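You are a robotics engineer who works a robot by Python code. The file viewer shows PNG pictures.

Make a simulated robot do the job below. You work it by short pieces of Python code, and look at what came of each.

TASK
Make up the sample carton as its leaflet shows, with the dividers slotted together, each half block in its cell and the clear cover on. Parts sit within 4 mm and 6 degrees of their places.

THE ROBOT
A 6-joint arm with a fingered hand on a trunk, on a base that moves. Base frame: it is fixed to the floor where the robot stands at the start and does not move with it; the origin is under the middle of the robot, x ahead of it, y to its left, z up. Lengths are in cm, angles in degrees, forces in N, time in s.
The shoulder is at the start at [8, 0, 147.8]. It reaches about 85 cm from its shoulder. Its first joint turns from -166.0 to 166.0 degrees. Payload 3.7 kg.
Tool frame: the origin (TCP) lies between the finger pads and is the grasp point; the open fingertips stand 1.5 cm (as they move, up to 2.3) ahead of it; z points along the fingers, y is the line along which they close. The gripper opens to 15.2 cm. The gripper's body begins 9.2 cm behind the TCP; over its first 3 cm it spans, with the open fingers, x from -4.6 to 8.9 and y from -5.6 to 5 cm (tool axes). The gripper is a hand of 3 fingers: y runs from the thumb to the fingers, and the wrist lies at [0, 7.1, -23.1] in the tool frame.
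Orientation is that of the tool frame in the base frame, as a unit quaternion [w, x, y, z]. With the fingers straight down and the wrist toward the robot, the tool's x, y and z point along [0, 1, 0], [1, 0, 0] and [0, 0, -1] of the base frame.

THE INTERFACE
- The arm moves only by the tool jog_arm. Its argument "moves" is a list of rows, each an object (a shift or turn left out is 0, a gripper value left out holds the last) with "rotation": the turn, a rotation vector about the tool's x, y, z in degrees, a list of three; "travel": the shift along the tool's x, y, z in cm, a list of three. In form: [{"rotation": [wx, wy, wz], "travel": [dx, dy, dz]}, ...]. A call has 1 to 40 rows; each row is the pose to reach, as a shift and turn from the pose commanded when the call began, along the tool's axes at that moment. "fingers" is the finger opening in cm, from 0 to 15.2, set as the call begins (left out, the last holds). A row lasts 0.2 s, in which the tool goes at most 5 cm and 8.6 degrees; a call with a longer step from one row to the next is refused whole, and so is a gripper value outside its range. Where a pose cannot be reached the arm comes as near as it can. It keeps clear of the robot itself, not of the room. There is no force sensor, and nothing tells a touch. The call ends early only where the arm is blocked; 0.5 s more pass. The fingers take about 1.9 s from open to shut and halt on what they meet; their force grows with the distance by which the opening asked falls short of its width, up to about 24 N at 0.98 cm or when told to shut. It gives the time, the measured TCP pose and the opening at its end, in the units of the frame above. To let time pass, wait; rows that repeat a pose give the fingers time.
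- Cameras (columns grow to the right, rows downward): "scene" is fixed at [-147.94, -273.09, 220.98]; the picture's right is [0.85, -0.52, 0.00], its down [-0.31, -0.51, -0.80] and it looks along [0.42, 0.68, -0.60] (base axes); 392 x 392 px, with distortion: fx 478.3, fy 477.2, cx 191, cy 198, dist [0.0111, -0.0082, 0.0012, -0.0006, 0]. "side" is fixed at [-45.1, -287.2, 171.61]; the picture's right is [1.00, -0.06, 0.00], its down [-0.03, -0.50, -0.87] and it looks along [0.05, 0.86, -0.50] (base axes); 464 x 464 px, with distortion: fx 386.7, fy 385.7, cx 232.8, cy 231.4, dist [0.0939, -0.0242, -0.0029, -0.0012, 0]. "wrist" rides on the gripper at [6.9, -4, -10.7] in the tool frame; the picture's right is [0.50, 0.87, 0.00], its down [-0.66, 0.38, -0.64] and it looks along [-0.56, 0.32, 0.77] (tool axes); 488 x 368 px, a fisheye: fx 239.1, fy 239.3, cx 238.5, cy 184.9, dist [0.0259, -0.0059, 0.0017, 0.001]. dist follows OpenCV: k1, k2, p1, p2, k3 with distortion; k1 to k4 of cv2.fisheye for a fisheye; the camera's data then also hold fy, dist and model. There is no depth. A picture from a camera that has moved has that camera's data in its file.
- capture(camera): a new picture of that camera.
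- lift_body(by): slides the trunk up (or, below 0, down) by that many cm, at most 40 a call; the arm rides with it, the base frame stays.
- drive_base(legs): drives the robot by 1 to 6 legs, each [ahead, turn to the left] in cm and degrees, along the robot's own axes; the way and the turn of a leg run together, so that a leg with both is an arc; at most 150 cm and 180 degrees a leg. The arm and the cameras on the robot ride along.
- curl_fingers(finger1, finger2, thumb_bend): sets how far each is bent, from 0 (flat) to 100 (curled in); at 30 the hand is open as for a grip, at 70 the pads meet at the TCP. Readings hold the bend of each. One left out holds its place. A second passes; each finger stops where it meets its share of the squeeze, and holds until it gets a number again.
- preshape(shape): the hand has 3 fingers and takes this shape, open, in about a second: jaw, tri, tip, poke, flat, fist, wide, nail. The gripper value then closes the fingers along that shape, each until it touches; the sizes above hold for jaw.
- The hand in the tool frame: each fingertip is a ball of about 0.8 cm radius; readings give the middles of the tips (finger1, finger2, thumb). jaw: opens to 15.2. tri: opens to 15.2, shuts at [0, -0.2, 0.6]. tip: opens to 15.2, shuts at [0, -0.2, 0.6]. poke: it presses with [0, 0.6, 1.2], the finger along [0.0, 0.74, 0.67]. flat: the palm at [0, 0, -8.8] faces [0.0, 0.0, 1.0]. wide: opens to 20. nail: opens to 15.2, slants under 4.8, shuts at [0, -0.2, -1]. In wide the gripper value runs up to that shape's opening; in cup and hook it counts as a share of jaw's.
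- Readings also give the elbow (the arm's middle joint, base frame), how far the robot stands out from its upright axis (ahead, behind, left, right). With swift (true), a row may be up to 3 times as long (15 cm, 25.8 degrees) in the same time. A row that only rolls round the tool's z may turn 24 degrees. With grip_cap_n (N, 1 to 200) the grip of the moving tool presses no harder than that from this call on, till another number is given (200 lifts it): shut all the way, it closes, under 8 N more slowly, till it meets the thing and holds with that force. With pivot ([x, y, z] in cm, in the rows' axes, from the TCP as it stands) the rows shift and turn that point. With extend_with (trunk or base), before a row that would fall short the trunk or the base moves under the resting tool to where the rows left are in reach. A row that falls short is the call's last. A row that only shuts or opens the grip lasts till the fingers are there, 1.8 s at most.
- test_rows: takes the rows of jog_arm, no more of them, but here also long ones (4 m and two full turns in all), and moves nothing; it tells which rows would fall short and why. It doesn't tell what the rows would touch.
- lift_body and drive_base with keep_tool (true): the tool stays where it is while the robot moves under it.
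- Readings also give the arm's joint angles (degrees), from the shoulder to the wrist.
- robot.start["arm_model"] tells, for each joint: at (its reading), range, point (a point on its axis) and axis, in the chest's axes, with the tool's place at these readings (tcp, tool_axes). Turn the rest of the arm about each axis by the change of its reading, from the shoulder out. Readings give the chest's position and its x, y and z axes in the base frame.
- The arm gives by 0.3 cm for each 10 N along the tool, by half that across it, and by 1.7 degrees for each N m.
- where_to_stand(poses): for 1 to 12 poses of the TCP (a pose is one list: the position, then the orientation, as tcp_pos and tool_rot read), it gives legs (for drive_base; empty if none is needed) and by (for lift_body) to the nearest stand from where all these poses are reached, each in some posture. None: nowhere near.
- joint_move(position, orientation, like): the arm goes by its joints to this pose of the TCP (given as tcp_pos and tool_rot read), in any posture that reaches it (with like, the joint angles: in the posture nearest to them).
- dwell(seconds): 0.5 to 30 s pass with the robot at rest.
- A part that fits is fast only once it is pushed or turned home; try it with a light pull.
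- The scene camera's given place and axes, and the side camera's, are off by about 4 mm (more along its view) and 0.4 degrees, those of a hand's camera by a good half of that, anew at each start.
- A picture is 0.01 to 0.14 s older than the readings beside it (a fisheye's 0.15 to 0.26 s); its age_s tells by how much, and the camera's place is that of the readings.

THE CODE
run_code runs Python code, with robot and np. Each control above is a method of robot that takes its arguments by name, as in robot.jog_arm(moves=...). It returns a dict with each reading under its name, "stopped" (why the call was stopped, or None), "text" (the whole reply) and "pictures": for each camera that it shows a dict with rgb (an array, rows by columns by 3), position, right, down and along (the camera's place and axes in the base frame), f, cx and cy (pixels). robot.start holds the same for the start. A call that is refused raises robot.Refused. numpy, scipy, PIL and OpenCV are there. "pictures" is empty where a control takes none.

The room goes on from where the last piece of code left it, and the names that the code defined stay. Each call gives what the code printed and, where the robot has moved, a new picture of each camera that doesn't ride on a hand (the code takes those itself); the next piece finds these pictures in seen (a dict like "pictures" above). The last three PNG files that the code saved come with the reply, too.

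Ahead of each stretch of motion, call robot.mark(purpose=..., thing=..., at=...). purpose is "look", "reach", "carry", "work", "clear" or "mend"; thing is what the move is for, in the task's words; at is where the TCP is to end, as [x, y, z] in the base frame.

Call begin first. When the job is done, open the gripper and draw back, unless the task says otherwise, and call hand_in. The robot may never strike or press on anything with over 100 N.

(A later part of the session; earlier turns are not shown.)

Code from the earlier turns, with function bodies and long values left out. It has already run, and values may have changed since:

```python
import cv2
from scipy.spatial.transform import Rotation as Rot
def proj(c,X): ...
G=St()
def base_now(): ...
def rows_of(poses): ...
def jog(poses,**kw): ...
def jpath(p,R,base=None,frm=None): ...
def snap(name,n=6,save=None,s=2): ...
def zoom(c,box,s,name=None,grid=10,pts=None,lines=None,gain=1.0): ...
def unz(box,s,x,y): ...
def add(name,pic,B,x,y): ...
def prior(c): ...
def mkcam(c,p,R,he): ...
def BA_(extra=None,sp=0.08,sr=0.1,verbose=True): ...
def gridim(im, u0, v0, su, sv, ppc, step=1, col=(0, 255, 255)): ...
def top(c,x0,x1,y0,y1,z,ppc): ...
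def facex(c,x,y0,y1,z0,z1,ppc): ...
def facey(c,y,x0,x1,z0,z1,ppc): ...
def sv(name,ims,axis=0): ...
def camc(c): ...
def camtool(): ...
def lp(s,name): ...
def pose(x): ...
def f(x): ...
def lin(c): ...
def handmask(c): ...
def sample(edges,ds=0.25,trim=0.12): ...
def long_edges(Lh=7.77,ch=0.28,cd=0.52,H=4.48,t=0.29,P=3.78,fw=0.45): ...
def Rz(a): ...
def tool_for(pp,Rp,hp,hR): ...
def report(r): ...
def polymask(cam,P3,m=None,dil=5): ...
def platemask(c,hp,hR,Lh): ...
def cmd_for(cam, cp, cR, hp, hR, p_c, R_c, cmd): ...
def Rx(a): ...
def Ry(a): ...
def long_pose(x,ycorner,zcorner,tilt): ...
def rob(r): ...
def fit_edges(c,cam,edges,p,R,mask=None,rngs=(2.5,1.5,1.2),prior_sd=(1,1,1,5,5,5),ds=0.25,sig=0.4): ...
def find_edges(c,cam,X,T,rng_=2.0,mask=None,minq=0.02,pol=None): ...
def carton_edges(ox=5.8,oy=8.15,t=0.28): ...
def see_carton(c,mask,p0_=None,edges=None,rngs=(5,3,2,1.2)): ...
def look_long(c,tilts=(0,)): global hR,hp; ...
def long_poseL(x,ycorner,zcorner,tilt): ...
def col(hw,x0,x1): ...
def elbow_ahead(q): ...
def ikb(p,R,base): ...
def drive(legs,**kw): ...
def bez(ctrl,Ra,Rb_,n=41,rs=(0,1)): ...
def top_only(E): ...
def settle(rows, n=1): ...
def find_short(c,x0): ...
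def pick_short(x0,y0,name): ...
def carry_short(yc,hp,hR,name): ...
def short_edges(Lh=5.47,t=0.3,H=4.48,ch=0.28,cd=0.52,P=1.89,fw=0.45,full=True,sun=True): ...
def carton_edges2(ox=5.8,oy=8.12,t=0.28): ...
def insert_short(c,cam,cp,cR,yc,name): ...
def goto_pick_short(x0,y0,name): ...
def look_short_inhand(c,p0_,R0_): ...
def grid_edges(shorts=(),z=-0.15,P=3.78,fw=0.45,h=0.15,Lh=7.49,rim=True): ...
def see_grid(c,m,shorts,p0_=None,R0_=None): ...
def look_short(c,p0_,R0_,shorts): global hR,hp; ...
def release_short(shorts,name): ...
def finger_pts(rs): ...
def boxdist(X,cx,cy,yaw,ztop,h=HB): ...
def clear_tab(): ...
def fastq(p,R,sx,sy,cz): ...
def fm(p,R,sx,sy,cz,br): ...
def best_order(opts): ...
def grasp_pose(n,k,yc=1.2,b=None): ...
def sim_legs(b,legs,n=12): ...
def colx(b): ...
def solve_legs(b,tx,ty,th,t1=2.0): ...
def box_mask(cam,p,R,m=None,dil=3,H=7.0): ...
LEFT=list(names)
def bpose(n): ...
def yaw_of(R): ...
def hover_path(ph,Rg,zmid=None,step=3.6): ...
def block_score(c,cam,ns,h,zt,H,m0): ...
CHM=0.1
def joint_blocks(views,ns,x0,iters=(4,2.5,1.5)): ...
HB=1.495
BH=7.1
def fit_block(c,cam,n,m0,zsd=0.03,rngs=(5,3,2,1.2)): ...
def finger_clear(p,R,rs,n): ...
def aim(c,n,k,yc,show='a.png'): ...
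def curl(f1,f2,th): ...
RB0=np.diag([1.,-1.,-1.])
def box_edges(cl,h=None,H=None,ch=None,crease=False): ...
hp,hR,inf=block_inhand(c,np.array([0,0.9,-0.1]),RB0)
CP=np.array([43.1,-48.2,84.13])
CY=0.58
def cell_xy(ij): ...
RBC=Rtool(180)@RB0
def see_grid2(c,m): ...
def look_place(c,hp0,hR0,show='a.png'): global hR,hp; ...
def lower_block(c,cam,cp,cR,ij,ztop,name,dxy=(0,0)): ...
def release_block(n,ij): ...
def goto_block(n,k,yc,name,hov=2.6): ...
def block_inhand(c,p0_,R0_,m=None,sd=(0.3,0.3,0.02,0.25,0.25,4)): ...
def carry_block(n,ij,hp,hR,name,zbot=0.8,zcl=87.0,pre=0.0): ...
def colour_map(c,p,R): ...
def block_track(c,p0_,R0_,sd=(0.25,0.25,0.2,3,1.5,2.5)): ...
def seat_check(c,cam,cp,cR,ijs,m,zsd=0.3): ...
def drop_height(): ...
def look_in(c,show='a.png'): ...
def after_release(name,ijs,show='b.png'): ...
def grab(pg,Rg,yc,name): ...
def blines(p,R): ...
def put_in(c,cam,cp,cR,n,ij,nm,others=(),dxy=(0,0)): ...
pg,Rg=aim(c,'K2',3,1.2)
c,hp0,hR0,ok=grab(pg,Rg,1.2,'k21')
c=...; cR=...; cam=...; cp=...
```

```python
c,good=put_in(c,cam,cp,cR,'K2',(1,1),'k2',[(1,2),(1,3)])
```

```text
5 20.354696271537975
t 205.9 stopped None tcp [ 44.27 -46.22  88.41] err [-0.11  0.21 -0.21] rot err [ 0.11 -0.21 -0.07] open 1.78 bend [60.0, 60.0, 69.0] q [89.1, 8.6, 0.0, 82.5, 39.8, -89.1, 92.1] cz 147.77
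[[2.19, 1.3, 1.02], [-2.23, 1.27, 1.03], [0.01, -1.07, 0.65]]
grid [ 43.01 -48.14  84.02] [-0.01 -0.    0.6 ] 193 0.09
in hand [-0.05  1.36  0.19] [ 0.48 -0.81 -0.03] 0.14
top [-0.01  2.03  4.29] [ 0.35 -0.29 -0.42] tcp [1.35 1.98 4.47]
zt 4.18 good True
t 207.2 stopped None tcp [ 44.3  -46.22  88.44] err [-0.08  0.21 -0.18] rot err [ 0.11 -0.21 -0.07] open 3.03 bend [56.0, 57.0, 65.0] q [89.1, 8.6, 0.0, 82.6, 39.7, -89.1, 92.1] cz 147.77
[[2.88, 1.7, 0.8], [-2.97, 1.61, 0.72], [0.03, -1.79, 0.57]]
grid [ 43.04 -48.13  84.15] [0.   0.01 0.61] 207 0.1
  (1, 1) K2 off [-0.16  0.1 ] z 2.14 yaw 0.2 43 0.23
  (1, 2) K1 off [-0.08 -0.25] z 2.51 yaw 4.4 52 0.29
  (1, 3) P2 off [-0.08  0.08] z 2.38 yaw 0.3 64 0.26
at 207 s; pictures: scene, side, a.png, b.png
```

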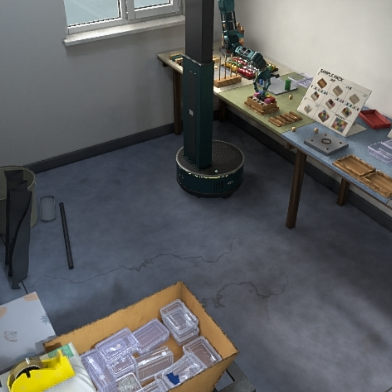

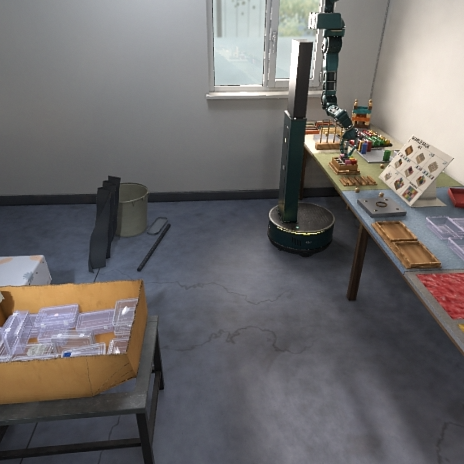

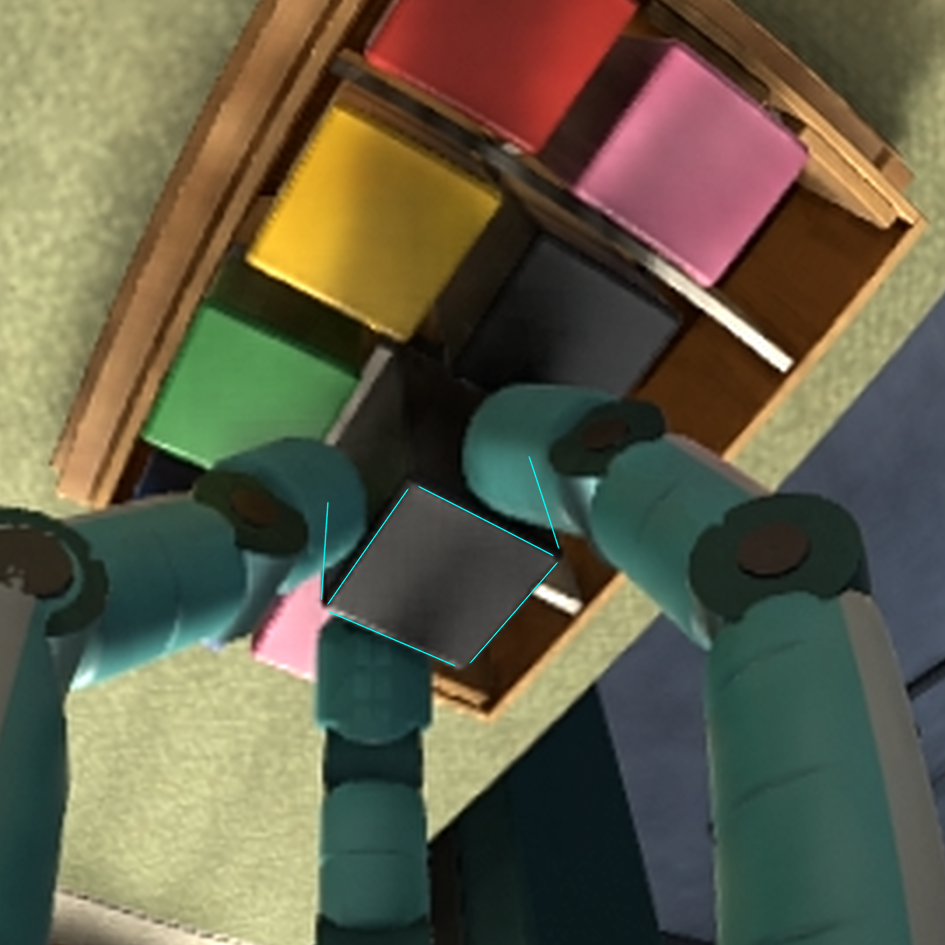

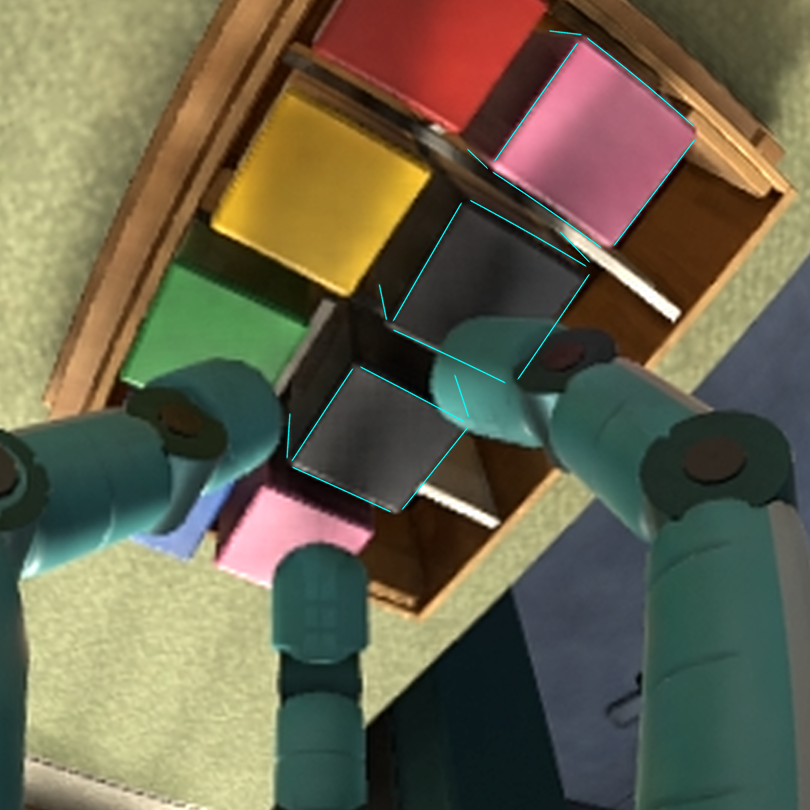

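```python
for n in LEFT:
    for k in (2,3):
        pg_,Rg_=grasp_pose(n,k,1.2)
        o=[]
        for dz in (0,2.7,5,8.5):
            m_,q_=ikb(pg_+[0,0,dz],Rg_,base_now()); o.append((round(m_,1),None if q_ is None else np.round(q_[-3:]).tolist()))
        print(n,k,round((yaw_of(Rg_)+90+180)%360,1),finger_clear(pg_,Rg_,(3.1,3.1,1.8),n),o)
for j in range(4):
    pt,Rt=tool_for(CP+Rz(CY)@np.r_[cell_xy((2,j)),0.8+BH],Rz(CY)@RBC,np.array([0,1.33,0.2]),RB0)
    print(j,pt,[ (round(ikb(pt+[0,0,dz],Rt,base_now())[0],1),np.round(ikb(pt+[0,0,dz],Rt,base_now())[1]).tolist()) for dz in (-3.6,0,2.6)])
print(G.last['elbow'] if 'elbow' in G.last else G.last.keys())
```

```text
B1 2 167.0 {'Y1': -0.79} [(np.float64(-5.1), [2.0, -48.0, 177.0]), (np.float64(-5.3), [2.0, -54.0, 177.0]), (np.float64(-5.5), [2.0, -59.0, 178.0]), (np.float64(-5.7), [2.0, -66.0, 178.0])]
B1 3 257.0 {'Y1': -0.97} [(np.float64(19.8), [39.0, -95.0, 78.0]), (np.float64(15.1), [40.0, -100.0, 82.0]), (np.float64(11.3), [40.0, -104.0, 85.0]), (np.float64(5.6), [42.0, -109.0, 91.0])]
Y1 2 173.3 {'B1': -0.89, 'R2': -0.61} [(np.float64(-7.3), [-0.0, -48.0, -179.0]), (np.float64(-7.3), [-0.0, -53.0, -179.0]), (np.float64(-7.4), [-0.0, -58.0, -179.0]), (np.float64(-7.4), [-0.0, -66.0, -179.0])]
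Y1 3 263.3 {'R2': -0.29} [(np.float64(20.6), [39.0, -94.0, 80.0]), (np.float64(16.0), [40.0, -99.0, 84.0]), (np.float64(12.1), [40.0, -103.0, 87.0]), (np.float64(6.4), [42.0, -109.0, 92.0])]
R2 2 182.1 {} [(np.float64(4.5), [8.0, -48.0, 168.0]), (np.float64(3.4), [7.0, -54.0, 169.0]), (np.float64(2.7), [7.0, -59.0, 169.0]), (np.float64(1.7), [6.0, -66.0, 170.0])]
R2 3 272.1 {'Y1': -0.3} [(np.float64(19.3), [38.0, -96.0, 73.0]), (np.float64(14.3), [39.0, -101.0, 77.0]), (np.float64(10.3), [39.0, -105.0, 80.0]), (np.float64(4.5), [41.0, -110.0, 85.0])]
G2 2 199.4 {} [(np.float64(44.1), [40.0, -57.0, 105.0]), (np.float64(51.4), [37.0, -64.0, 111.0]), (np.float64(46.7), [36.0, -68.0, 115.0]), (np.float64(40.1), [34.0, -75.0, 120.0])]
G2 3 289.4 {} [(-99, None), (-99, None), (-99, None), (np.float64(4.0), [23.0, -111.0, 36.0])]
0 [ 40.59 -42.56  92.23] [(np.float64(19.5), [96.0, 3.0, 0.0, 90.0, 40.0, -96.0, 88.0]), (np.float64(13.5), [96.0, 3.0, 0.0, 98.0, 41.0, -102.0, 93.0]), (np.float64(9.3), [96.0, 3.0, 0.0, 103.0, 42.0, -106.0, 97.0])]
1 [ 40.63 -46.33  92.23] [(np.float64(21.2), [95.0, 9.0, 0.0, 82.0, 40.0, -94.0, 87.0]), (np.float64(15.1), [95.0, 9.0, 0.0, 90.0, 41.0, -100.0, 92.0]), (np.float64(10.9), [95.0, 9.0, 0.0, 95.0, 41.0, -104.0, 96.0])]
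2 [ 40.67 -50.11  92.23] [(np.float64(21.5), [95.0, 16.0, 0.0, 72.0, 40.0, -91.0, 86.0]), (np.float64(17.4), [95.0, 16.0, 0.0, 81.0, 40.0, -98.0, 91.0]), (np.float64(13.2), [95.0, 16.0, 0.0, 86.0, 41.0, -102.0, 95.0])]
3 [ 40.71 -53.89  92.23] [(np.float64(20.8), [95.0, 24.0, 0.0, 60.0, 40.0, -88.0, 83.0]), (np.float64(20.6), [95.0, 23.0, 0.0, 70.0, 40.0, -94.0, 89.0]), (np.float64(16.2), [95.0, 22.0, 0.0, 76.0, 40.0, -99.0, 93.0])]
[36.19, -19.83, 115.05]
at 207 s; pictures: none, as the robot has not moved
```

```python
c=goto_block('R2',2,1.2,'r20')
if c is not None:
    pg,Rg=aim(c,'R2',2,1.2)
    print(finger_clear(pg,Rg,(3.1,3.1,1.8),'R2'), ikb(pg,Rg,base_now()))
```

```text
15 3.4497361431146487
t 210.5 stopped None tcp [ 72.31 -15.    88.36] err [-0.03 -0.23 -0.15] rot err [-0.16 -0.   -0.16] open 2.73 bend [58.0, 58.0, 65.0] q [8.9, -0.3, 0.0, 93.1, 7.4, -53.4, 168.1] cz 147.77
[[2.73, 1.43, 0.64], [-2.61, 1.53, 0.63], [0.03, -1.79, 0.57]]
R2 seen [ 71.07 -14.89  85.7 ] 0.0 map [ 71.14 -14.81   2.1 ] 50 0.15 [-0.05, 0.0, -0.08, 0.1, 0.03, -0.11]
{} (np.float64(1.285283155306388), array([  8.32,  -0.16,   0.  ,  87.72,   6.13, -47.95, 170.71]))
at 211 s; pictures: scene, side, a.png
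```

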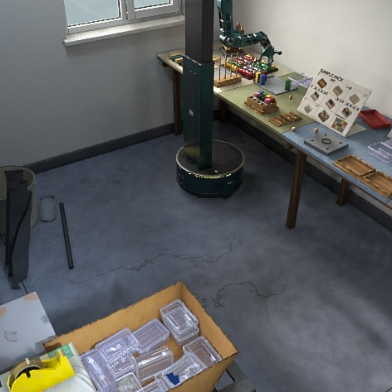

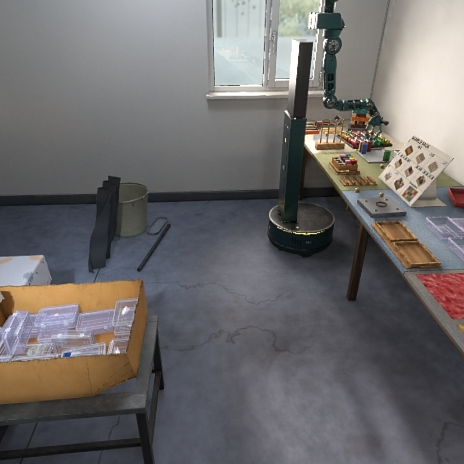

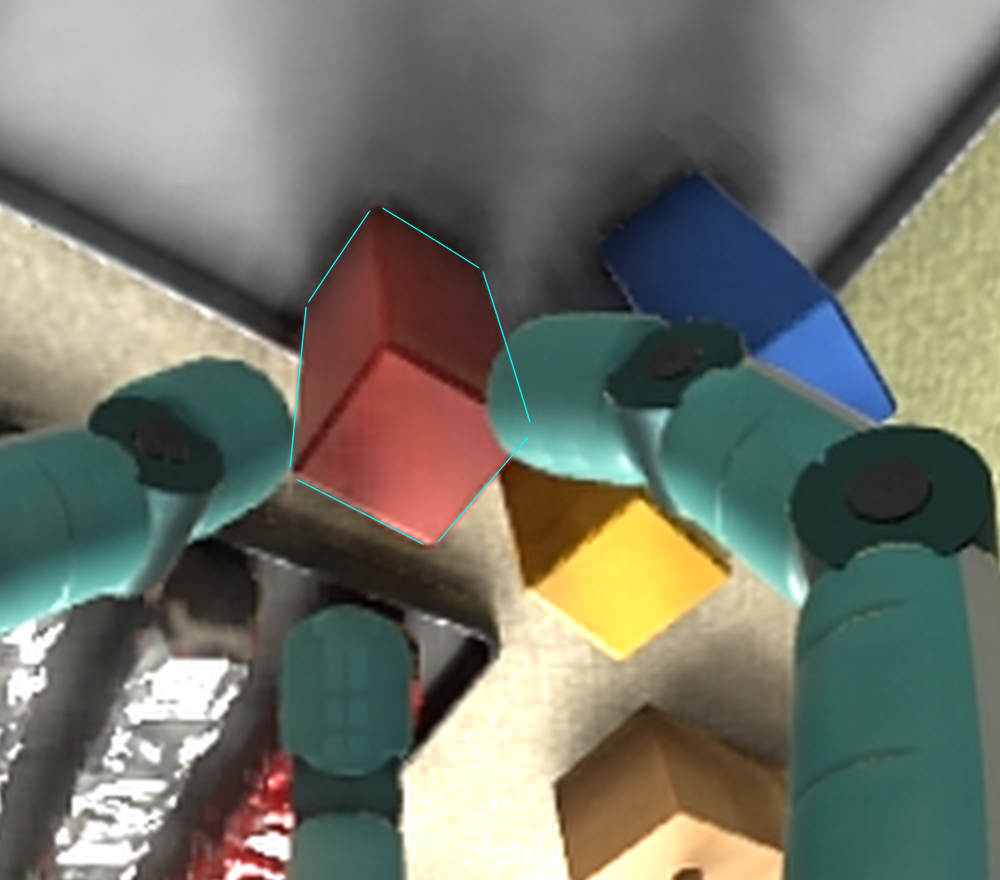

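```python
Rg=Rz(0.8)@Rg
print(robot.test_rows(moves=rows_of([(pg,Rg)]))['text'][:120])
c,hp0,hR0,ok=grab(pg,Rg,1.2,'r21')
if ok:
    c2=carry_block('R2',(2,0),hp0,RB0,'r22',pre=7)
    if c2 is not None:
        c=c2; cam,cp,cR=look_place(c,hp0,hR0)
```

```text
every row is in reach
fingertips at the last pose, as now bent (base frame): [[70.8, -17.5, 85.3], [70.6, -12.1, 85.3], 
t 211.7 stopped None tcp [ 72.18 -14.94  85.77] err [-0.07 -0.18 -0.18] rot err [-0.18 -0.    0.1 ] open 2.73 bend [58.0, 58.0, 65.0] q [8.7, 0.0, 0.0, 87.1, 7.1, -47.7, 168.9] cz 147.77
t 213.0 stopped None tcp [ 72.19 -14.93  85.82] err [-0.06 -0.17 -0.13] rot err [-0.26 -0.09  0.1 ] open 1.75 bend [60.0, 60.0, 69.0] q [8.7, 0.0, 0.0, 87.2, 7.1, -47.7, 169.0] cz 147.78
[[2.21, 1.28, 0.89], [-2.19, 1.32, 0.94], [0.0, -1.14, 0.69]]
in hand [-0.03  1.28  0.13] [0.26 0.21 0.5 ] 53 0.2 [-0.32, 0.08, 0.3, 0.09, -0.18, -0.11, -0.32, -0.24]
pinch width 4.4 ok True
19 4.852822501673359
t 216.9 stopped None tcp [ 40.5  -42.64  92.24] err [-0.04 -0.05  0.08] rot err [-0.08  0.24 -0.01] open 1.66 bend [60.0, 59.0, 68.0] q [95.9, 2.8, 0.0, 97.9, 40.6, -101.2, 93.0] cz 147.77
[[2.18, 1.3, 1.04], [-2.19, 1.32, 0.94], [0.02, -1.02, 0.57]]
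  by colour [-0.32  1.48 -0.2 ] [ 1.44  1.67 -1.16] 23 [0.07, -1.55, -0.09, 0.18, -0.37, 0.86]
in hand [-0.32  1.4  -0.22] [ 1.34  1.34 -1.13] 19 0.36 [0.45, None, -0.43, -0.42, 0.06, 0.53, -0.13, None]
grid [ 42.98 -48.12  83.9 ] [-0.03 -0.01  0.6 ] 164 0.08
bottom [-3.68  5.67  1.42] top [-3.81  5.84  8.51] [-1.37 -1.09  1.12] tcp [-2.41  5.52  8.29]
at 217 s; pictures: scene, side, b.png, a.png
```

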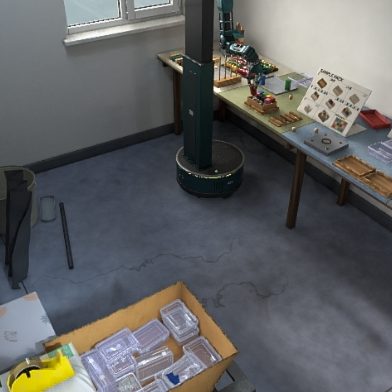

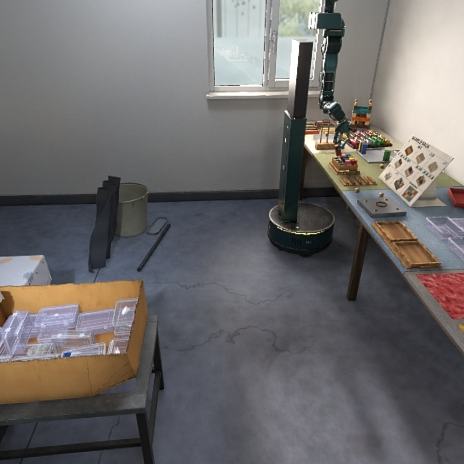

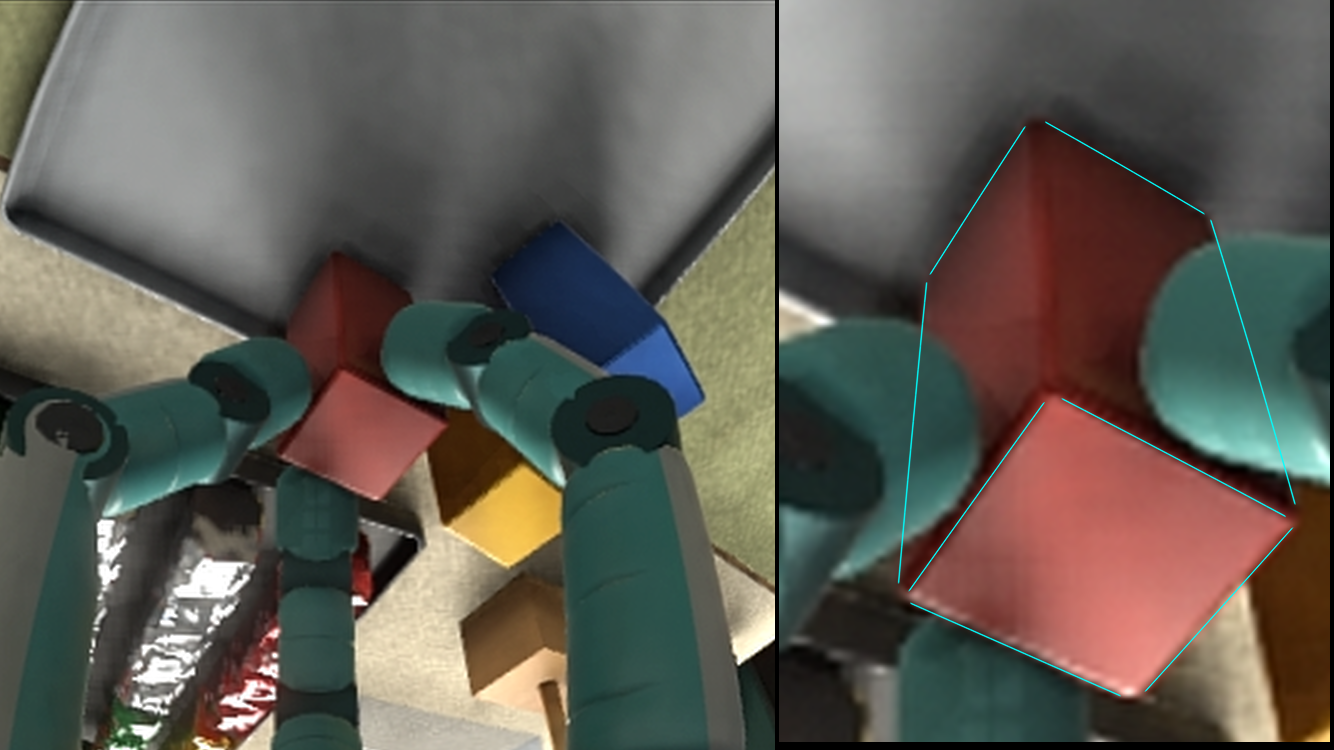

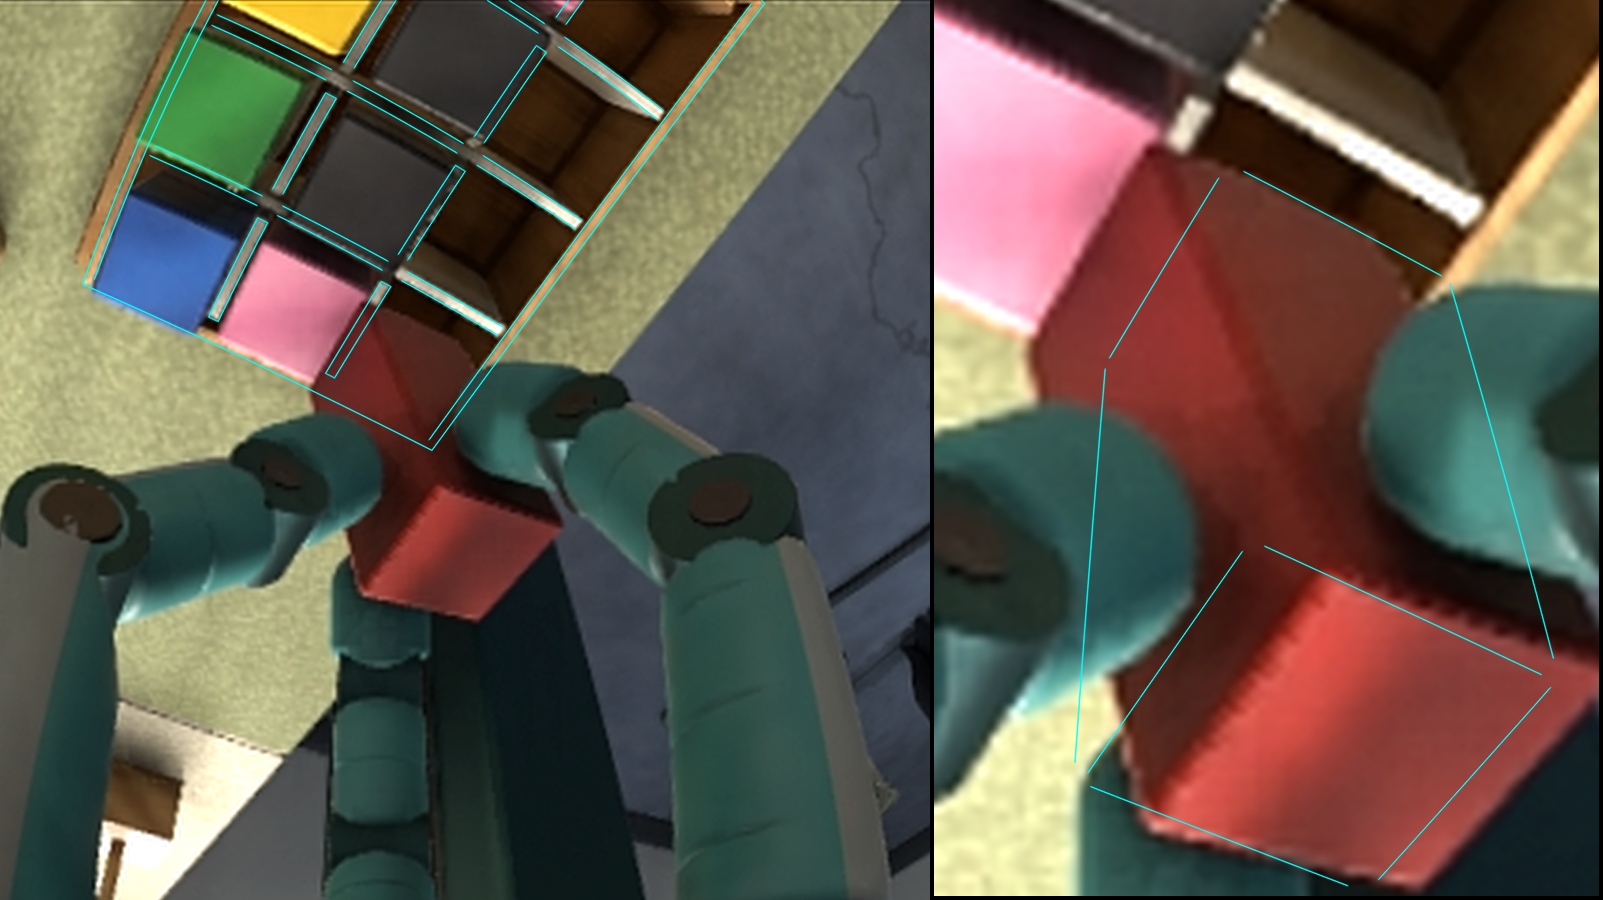

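```python
ct=camtool(); ct['rgb']=c['rgb']
zoom(ct,(170,70,330,230),6,'a.png',gain=1.5)
ims=[]
for k_,box in (('scene',(235,50,315,130)),('side',(320,115,410,190))):
    cc=seen[k_]; x0,y0,x1,y1=box
    ims.append(cv2.resize(cc['rgb'][y0:y1,x0:x1],None,fx=10,fy=10,interpolation=cv2.INTER_CUBIC))
sv('b.png',ims,1)
print(G.last['fingertips'])
```

```text
[[2.18, 1.3, 1.04], [-2.19, 1.32, 0.94], [0.02, -1.02, 0.57]]
at 217 s; pictures: a.png, b.png
```

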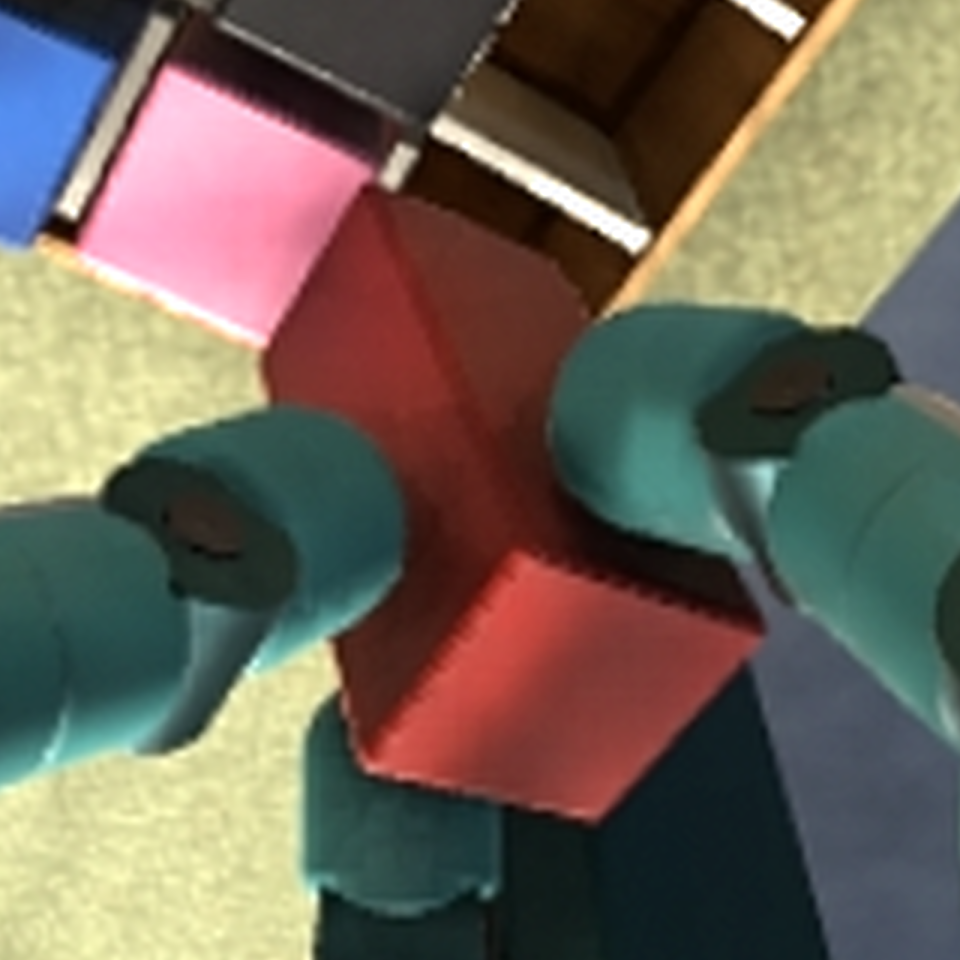

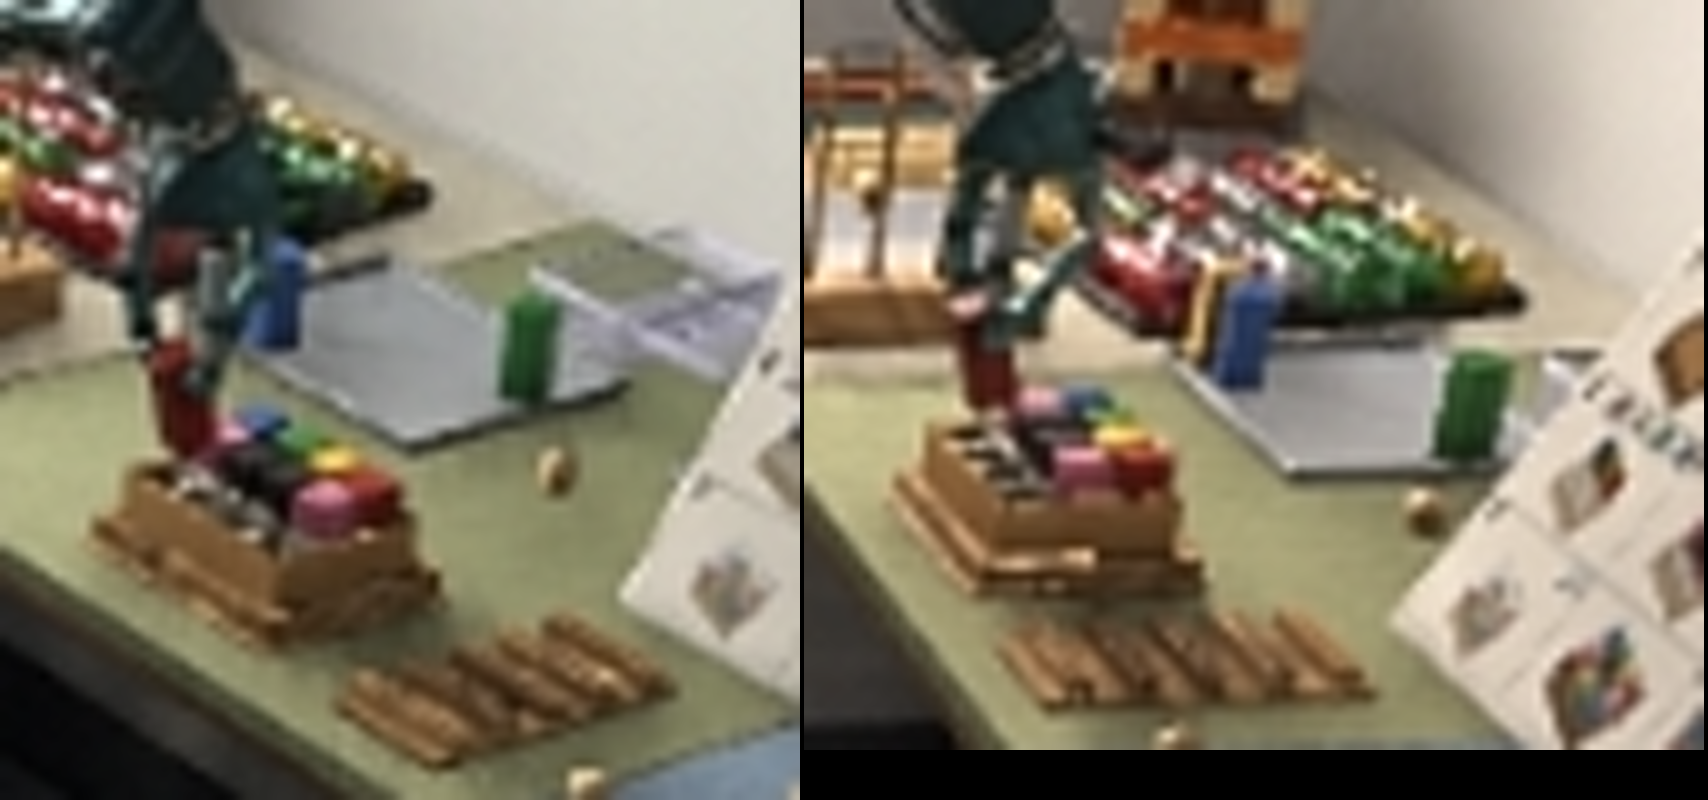

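View /workdir/runs/start0/a.png

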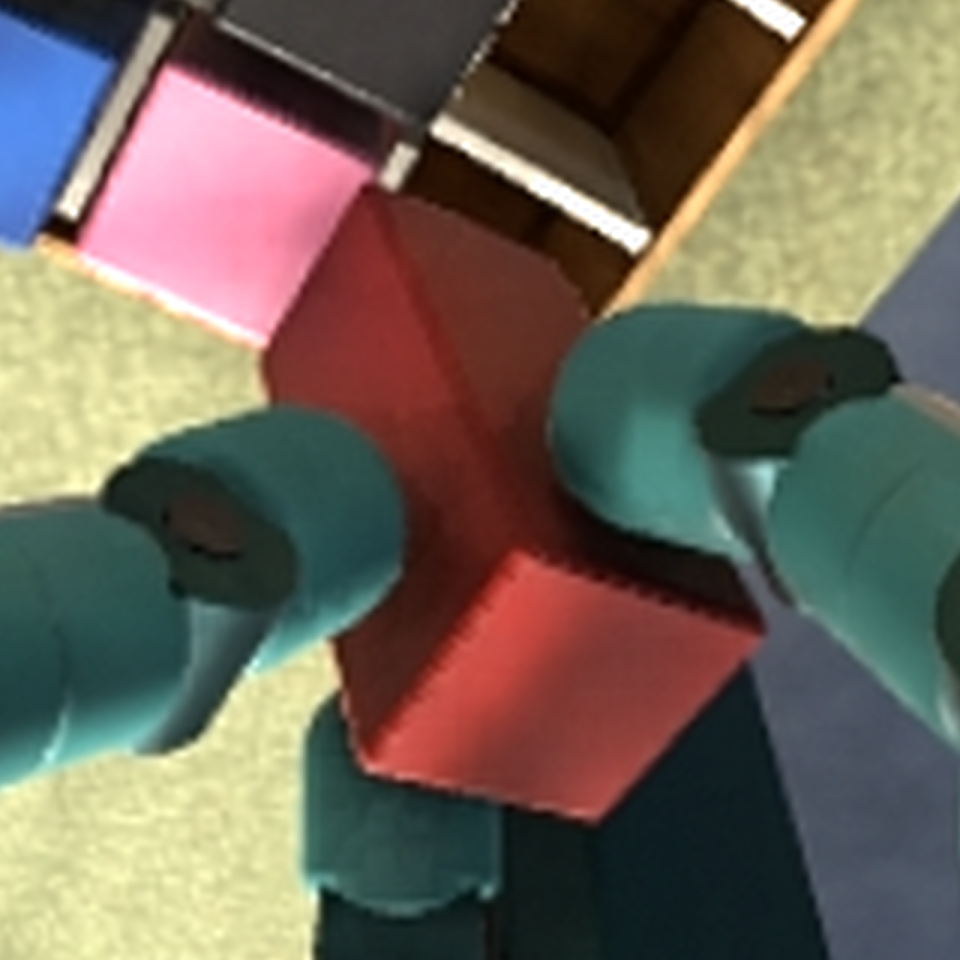

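View /workdir/runs/start0/b.png

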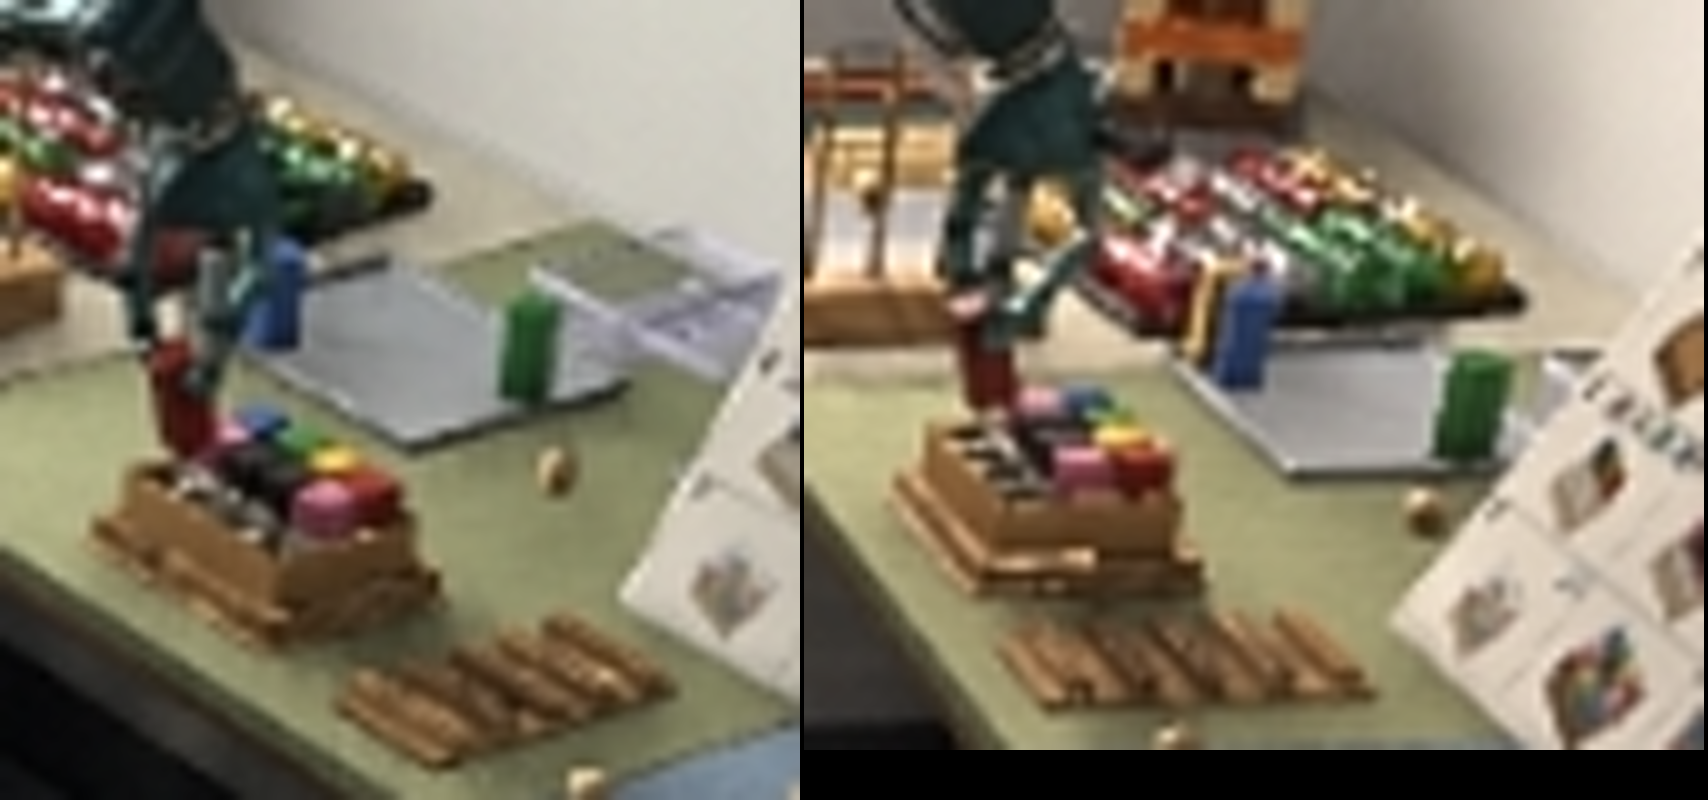

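```python
from scipy.optimize import least_squares
print(RB0, RBC, HB, BH, CHM)
uvz=np.array([(520,550),(765,630),(595,822),(368,768),(372,185),(555,262),(263,360)],float)
uv=(uvz+0.5)/6-0.5+[170,70]
h=1.45
T=np.array([(h,-h,0),(h,h,0),(-h,h,0),(-h,-h,0),(h,-h,7.05),(h,h,7.05),(-h,-h,7.05)])
def res(x):
    R=Rot.from_rotvec(np.radians(x[3:])).as_matrix(); return (proj(ct,x[:3]+T@R.T)-uv).ravel()
s=least_squares(res,[0,1.5,-0.5,10,0,0]); print(s.x,np.round(s.fun,1))
p0_=s.x[:3]; R0_=Rot.from_rotvec(np.radians(s.x[3:])).as_matrix()@RB0
cam,cp,cR=look_place(c,p0_,R0_)
Pp=cam['p']+cam['Rt']@hp; PR=cam['Rt']@hR
for sx in (1,-1):
    for sy in (1,-1): print(np.round(cR.T@(Pp+PR@[1.5*sx,1.5*sy,-BH]-cp),2))
```

```text
[[ 1.  0.  0.]
 [ 0. -1.  0.]
 [ 0.  0. -1.]] [[-0.  1.  0.]
 [-1. -0.  0.]
 [ 0.  0.  1.]] 1.495 7.1 0.1
[-0.12  1.96 -0.25 13.88 -0.21 -0.75] [ 0.6  0.2 -0.2  0.1  0.3 -0.8 -0.8  0.  -0.5 -0.5  0.5  0.3  0.1  0.6]
  by colour [-0.09  1.99 -0.34] [14.74  0.26 -0.92] 33 [0.05, -0.08, -0.05, 0.15, 0.24, 0.21]
in hand [-0.05  1.9  -0.42] [14.2  -0.15 -0.58] 55 0.23 [0.81, 0.09, -0.54, -0.08, 0.16, 0.13, 0.45, -0.0]
grid [ 42.98 -48.12  83.9 ] [-0.03 -0.01  0.6 ] 167 0.08
bottom [-2.6   5.6   1.83] top [-4.32  5.58  8.72] [  0.12 -13.96   0.56] tcp [-2.41  5.52  8.29]
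[-1.13  4.12  2.19]
[-4.05  4.09  1.46]
[-1.16  7.12  2.19]
[-4.07  7.09  1.47]
at 217 s; pictures: a.png
```

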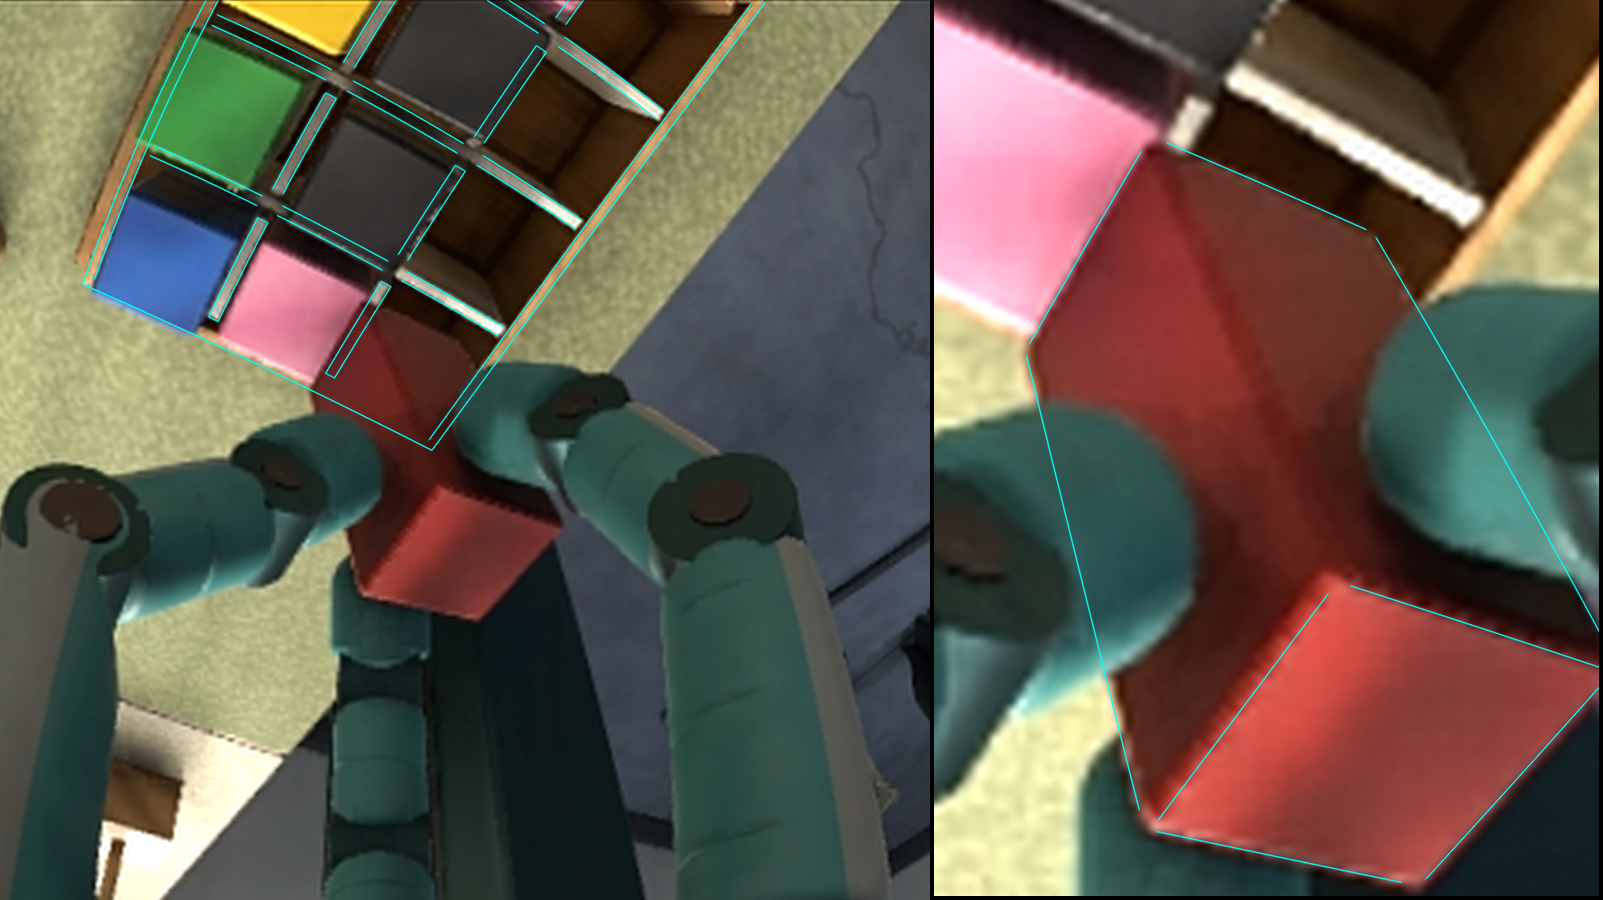

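```python
Pc=cR.T@(Pp-cp); Rc_=cR.T@PR
rv=Rot.from_matrix(Rc_@RBC.T).as_rotvec()
tgt=cell_xy((2,0))
rows=[]
for f,z in ((0.1,9.15),(0.45,9.45),(0.85,9.4),(1.0,8.8),(1.0,8.1)):
    xy=Pc[:2]+(tgt-Pc[:2])*f
    Rb=Rot.from_rotvec(rv*(1-f)).as_matrix()@RBC
    rows.append(cmd_for(cam,cp,cR,hp,hR,np.r_[xy,z],Rb,c['cmd']))
    print(np.round([np.r_[xy,z]+Rb@[1.5*sx,1.5*sy,-BH] for sx,sy in ((1,1),(1,-1))],2).tolist(), np.round(rows[-1][0],2), ikb(*rows[-1],base_now()))
rows=rows+[rows[-1]]
print(robot.test_rows(moves=rows_of(rows))['text'])
```

```text
[[-1.24, 4.12, 2.54], [-4.17, 4.1, 1.89]] [ 40.58 -42.58  92.55] (np.float64(13.281044759948188), array([  95.01,    2.64,    0.  ,   99.2 ,   39.46, -101.72,   94.34]))
[[-1.63, 4.14, 2.61], [-4.61, 4.12, 2.21]] [ 40.72 -42.55  92.69] (np.float64(14.153214278488463), array([  91.11,    2.49,    0.  ,  100.71,   34.41, -100.85,   97.43]))
[[-2.1, 4.16, 2.36], [-5.1, 4.16, 2.25]] [ 40.86 -42.52  92.46] (np.float64(15.592820480239283), array([ 86.58,   2.55,   0.  , 100.84,  28.42, -99.41, 100.5 ]))
[[-2.28, 4.17, 1.7], [-5.28, 4.17, 1.7]] [ 40.91 -42.51  91.79] (np.float64(17.19307574282665), array([ 84.89,   2.57,   0.  ,  99.52,  26.09, -97.81, 101.12]))
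[[-2.28, 4.17, 1.0], [-5.28, 4.17, 1.0]] [ 40.91 -42.51  91.09] (np.float64(18.547968987637702), array([ 84.89,   2.49,   0.  ,  98.08,  26.  , -96.45, 100.45]))
every row is in reach
fingertips at the last pose, as now bent (base frame): [[39.4, -44.8, 90.4], [39.4, -40.4, 90.4], [41.7, -42.6, 90.2]]
at 217 s; pictures: scene, side
```

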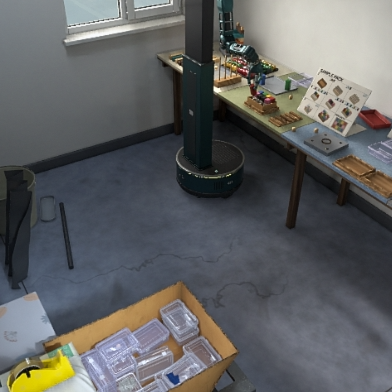

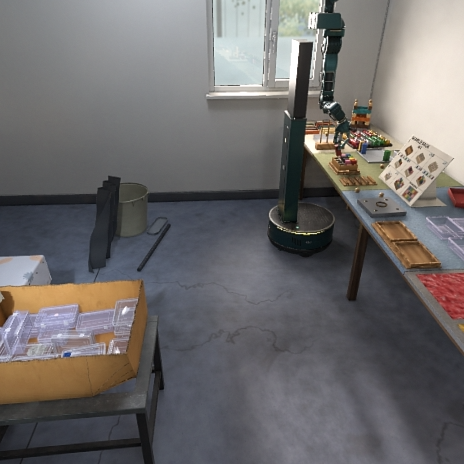

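```python
robot.mark(purpose='mend',thing='red half block',at=[float(v) for v in rows[-1][0]])
jog(rows); print(G.last['fingertips'])
c=snap('r22b',n=8)
hp1,hR1=hp.copy(),hR.copy()
cam,cp,cR=look_place(c,hp1,hR1)
```

```text
t 218.2 stopped None tcp [ 40.87 -42.73  91.09] err [-0.04 -0.22 -0.  ] rot err [-0.02  0.27  0.23] open 1.64 bend [60.0, 59.0, 69.0] q [84.5, 2.4, 0.0, 98.0, 25.7, -96.2, 100.5] cz 147.77
[[2.26, 1.24, 0.99], [-2.19, 1.32, 0.94], [0.02, -1.02, 0.57]]
  by colour [-0.09  2.2  -0.45] [18.37 -0.14  1.31] 38 [0.21, -0.24, -0.13, -0.32, -0.71, 0.59]
in hand [-0.06  2.14 -0.53] [17.38 -0.09  0.4 ] 54 0.27 [0.9, -0.07, -0.29, -0.0, 0.01, 0.39, -0.09, 0.24]
grid [ 43.03 -48.22  83.76] [-0.02 -0.03  0.52] 135 0.07
bottom [-3.63  5.7   1.26] top [-4.02  5.73  8.35] [-0.21 -3.14 -0.68] tcp [-2.08  5.65  7.31]
at 218 s; pictures: scene, side, a.png
```

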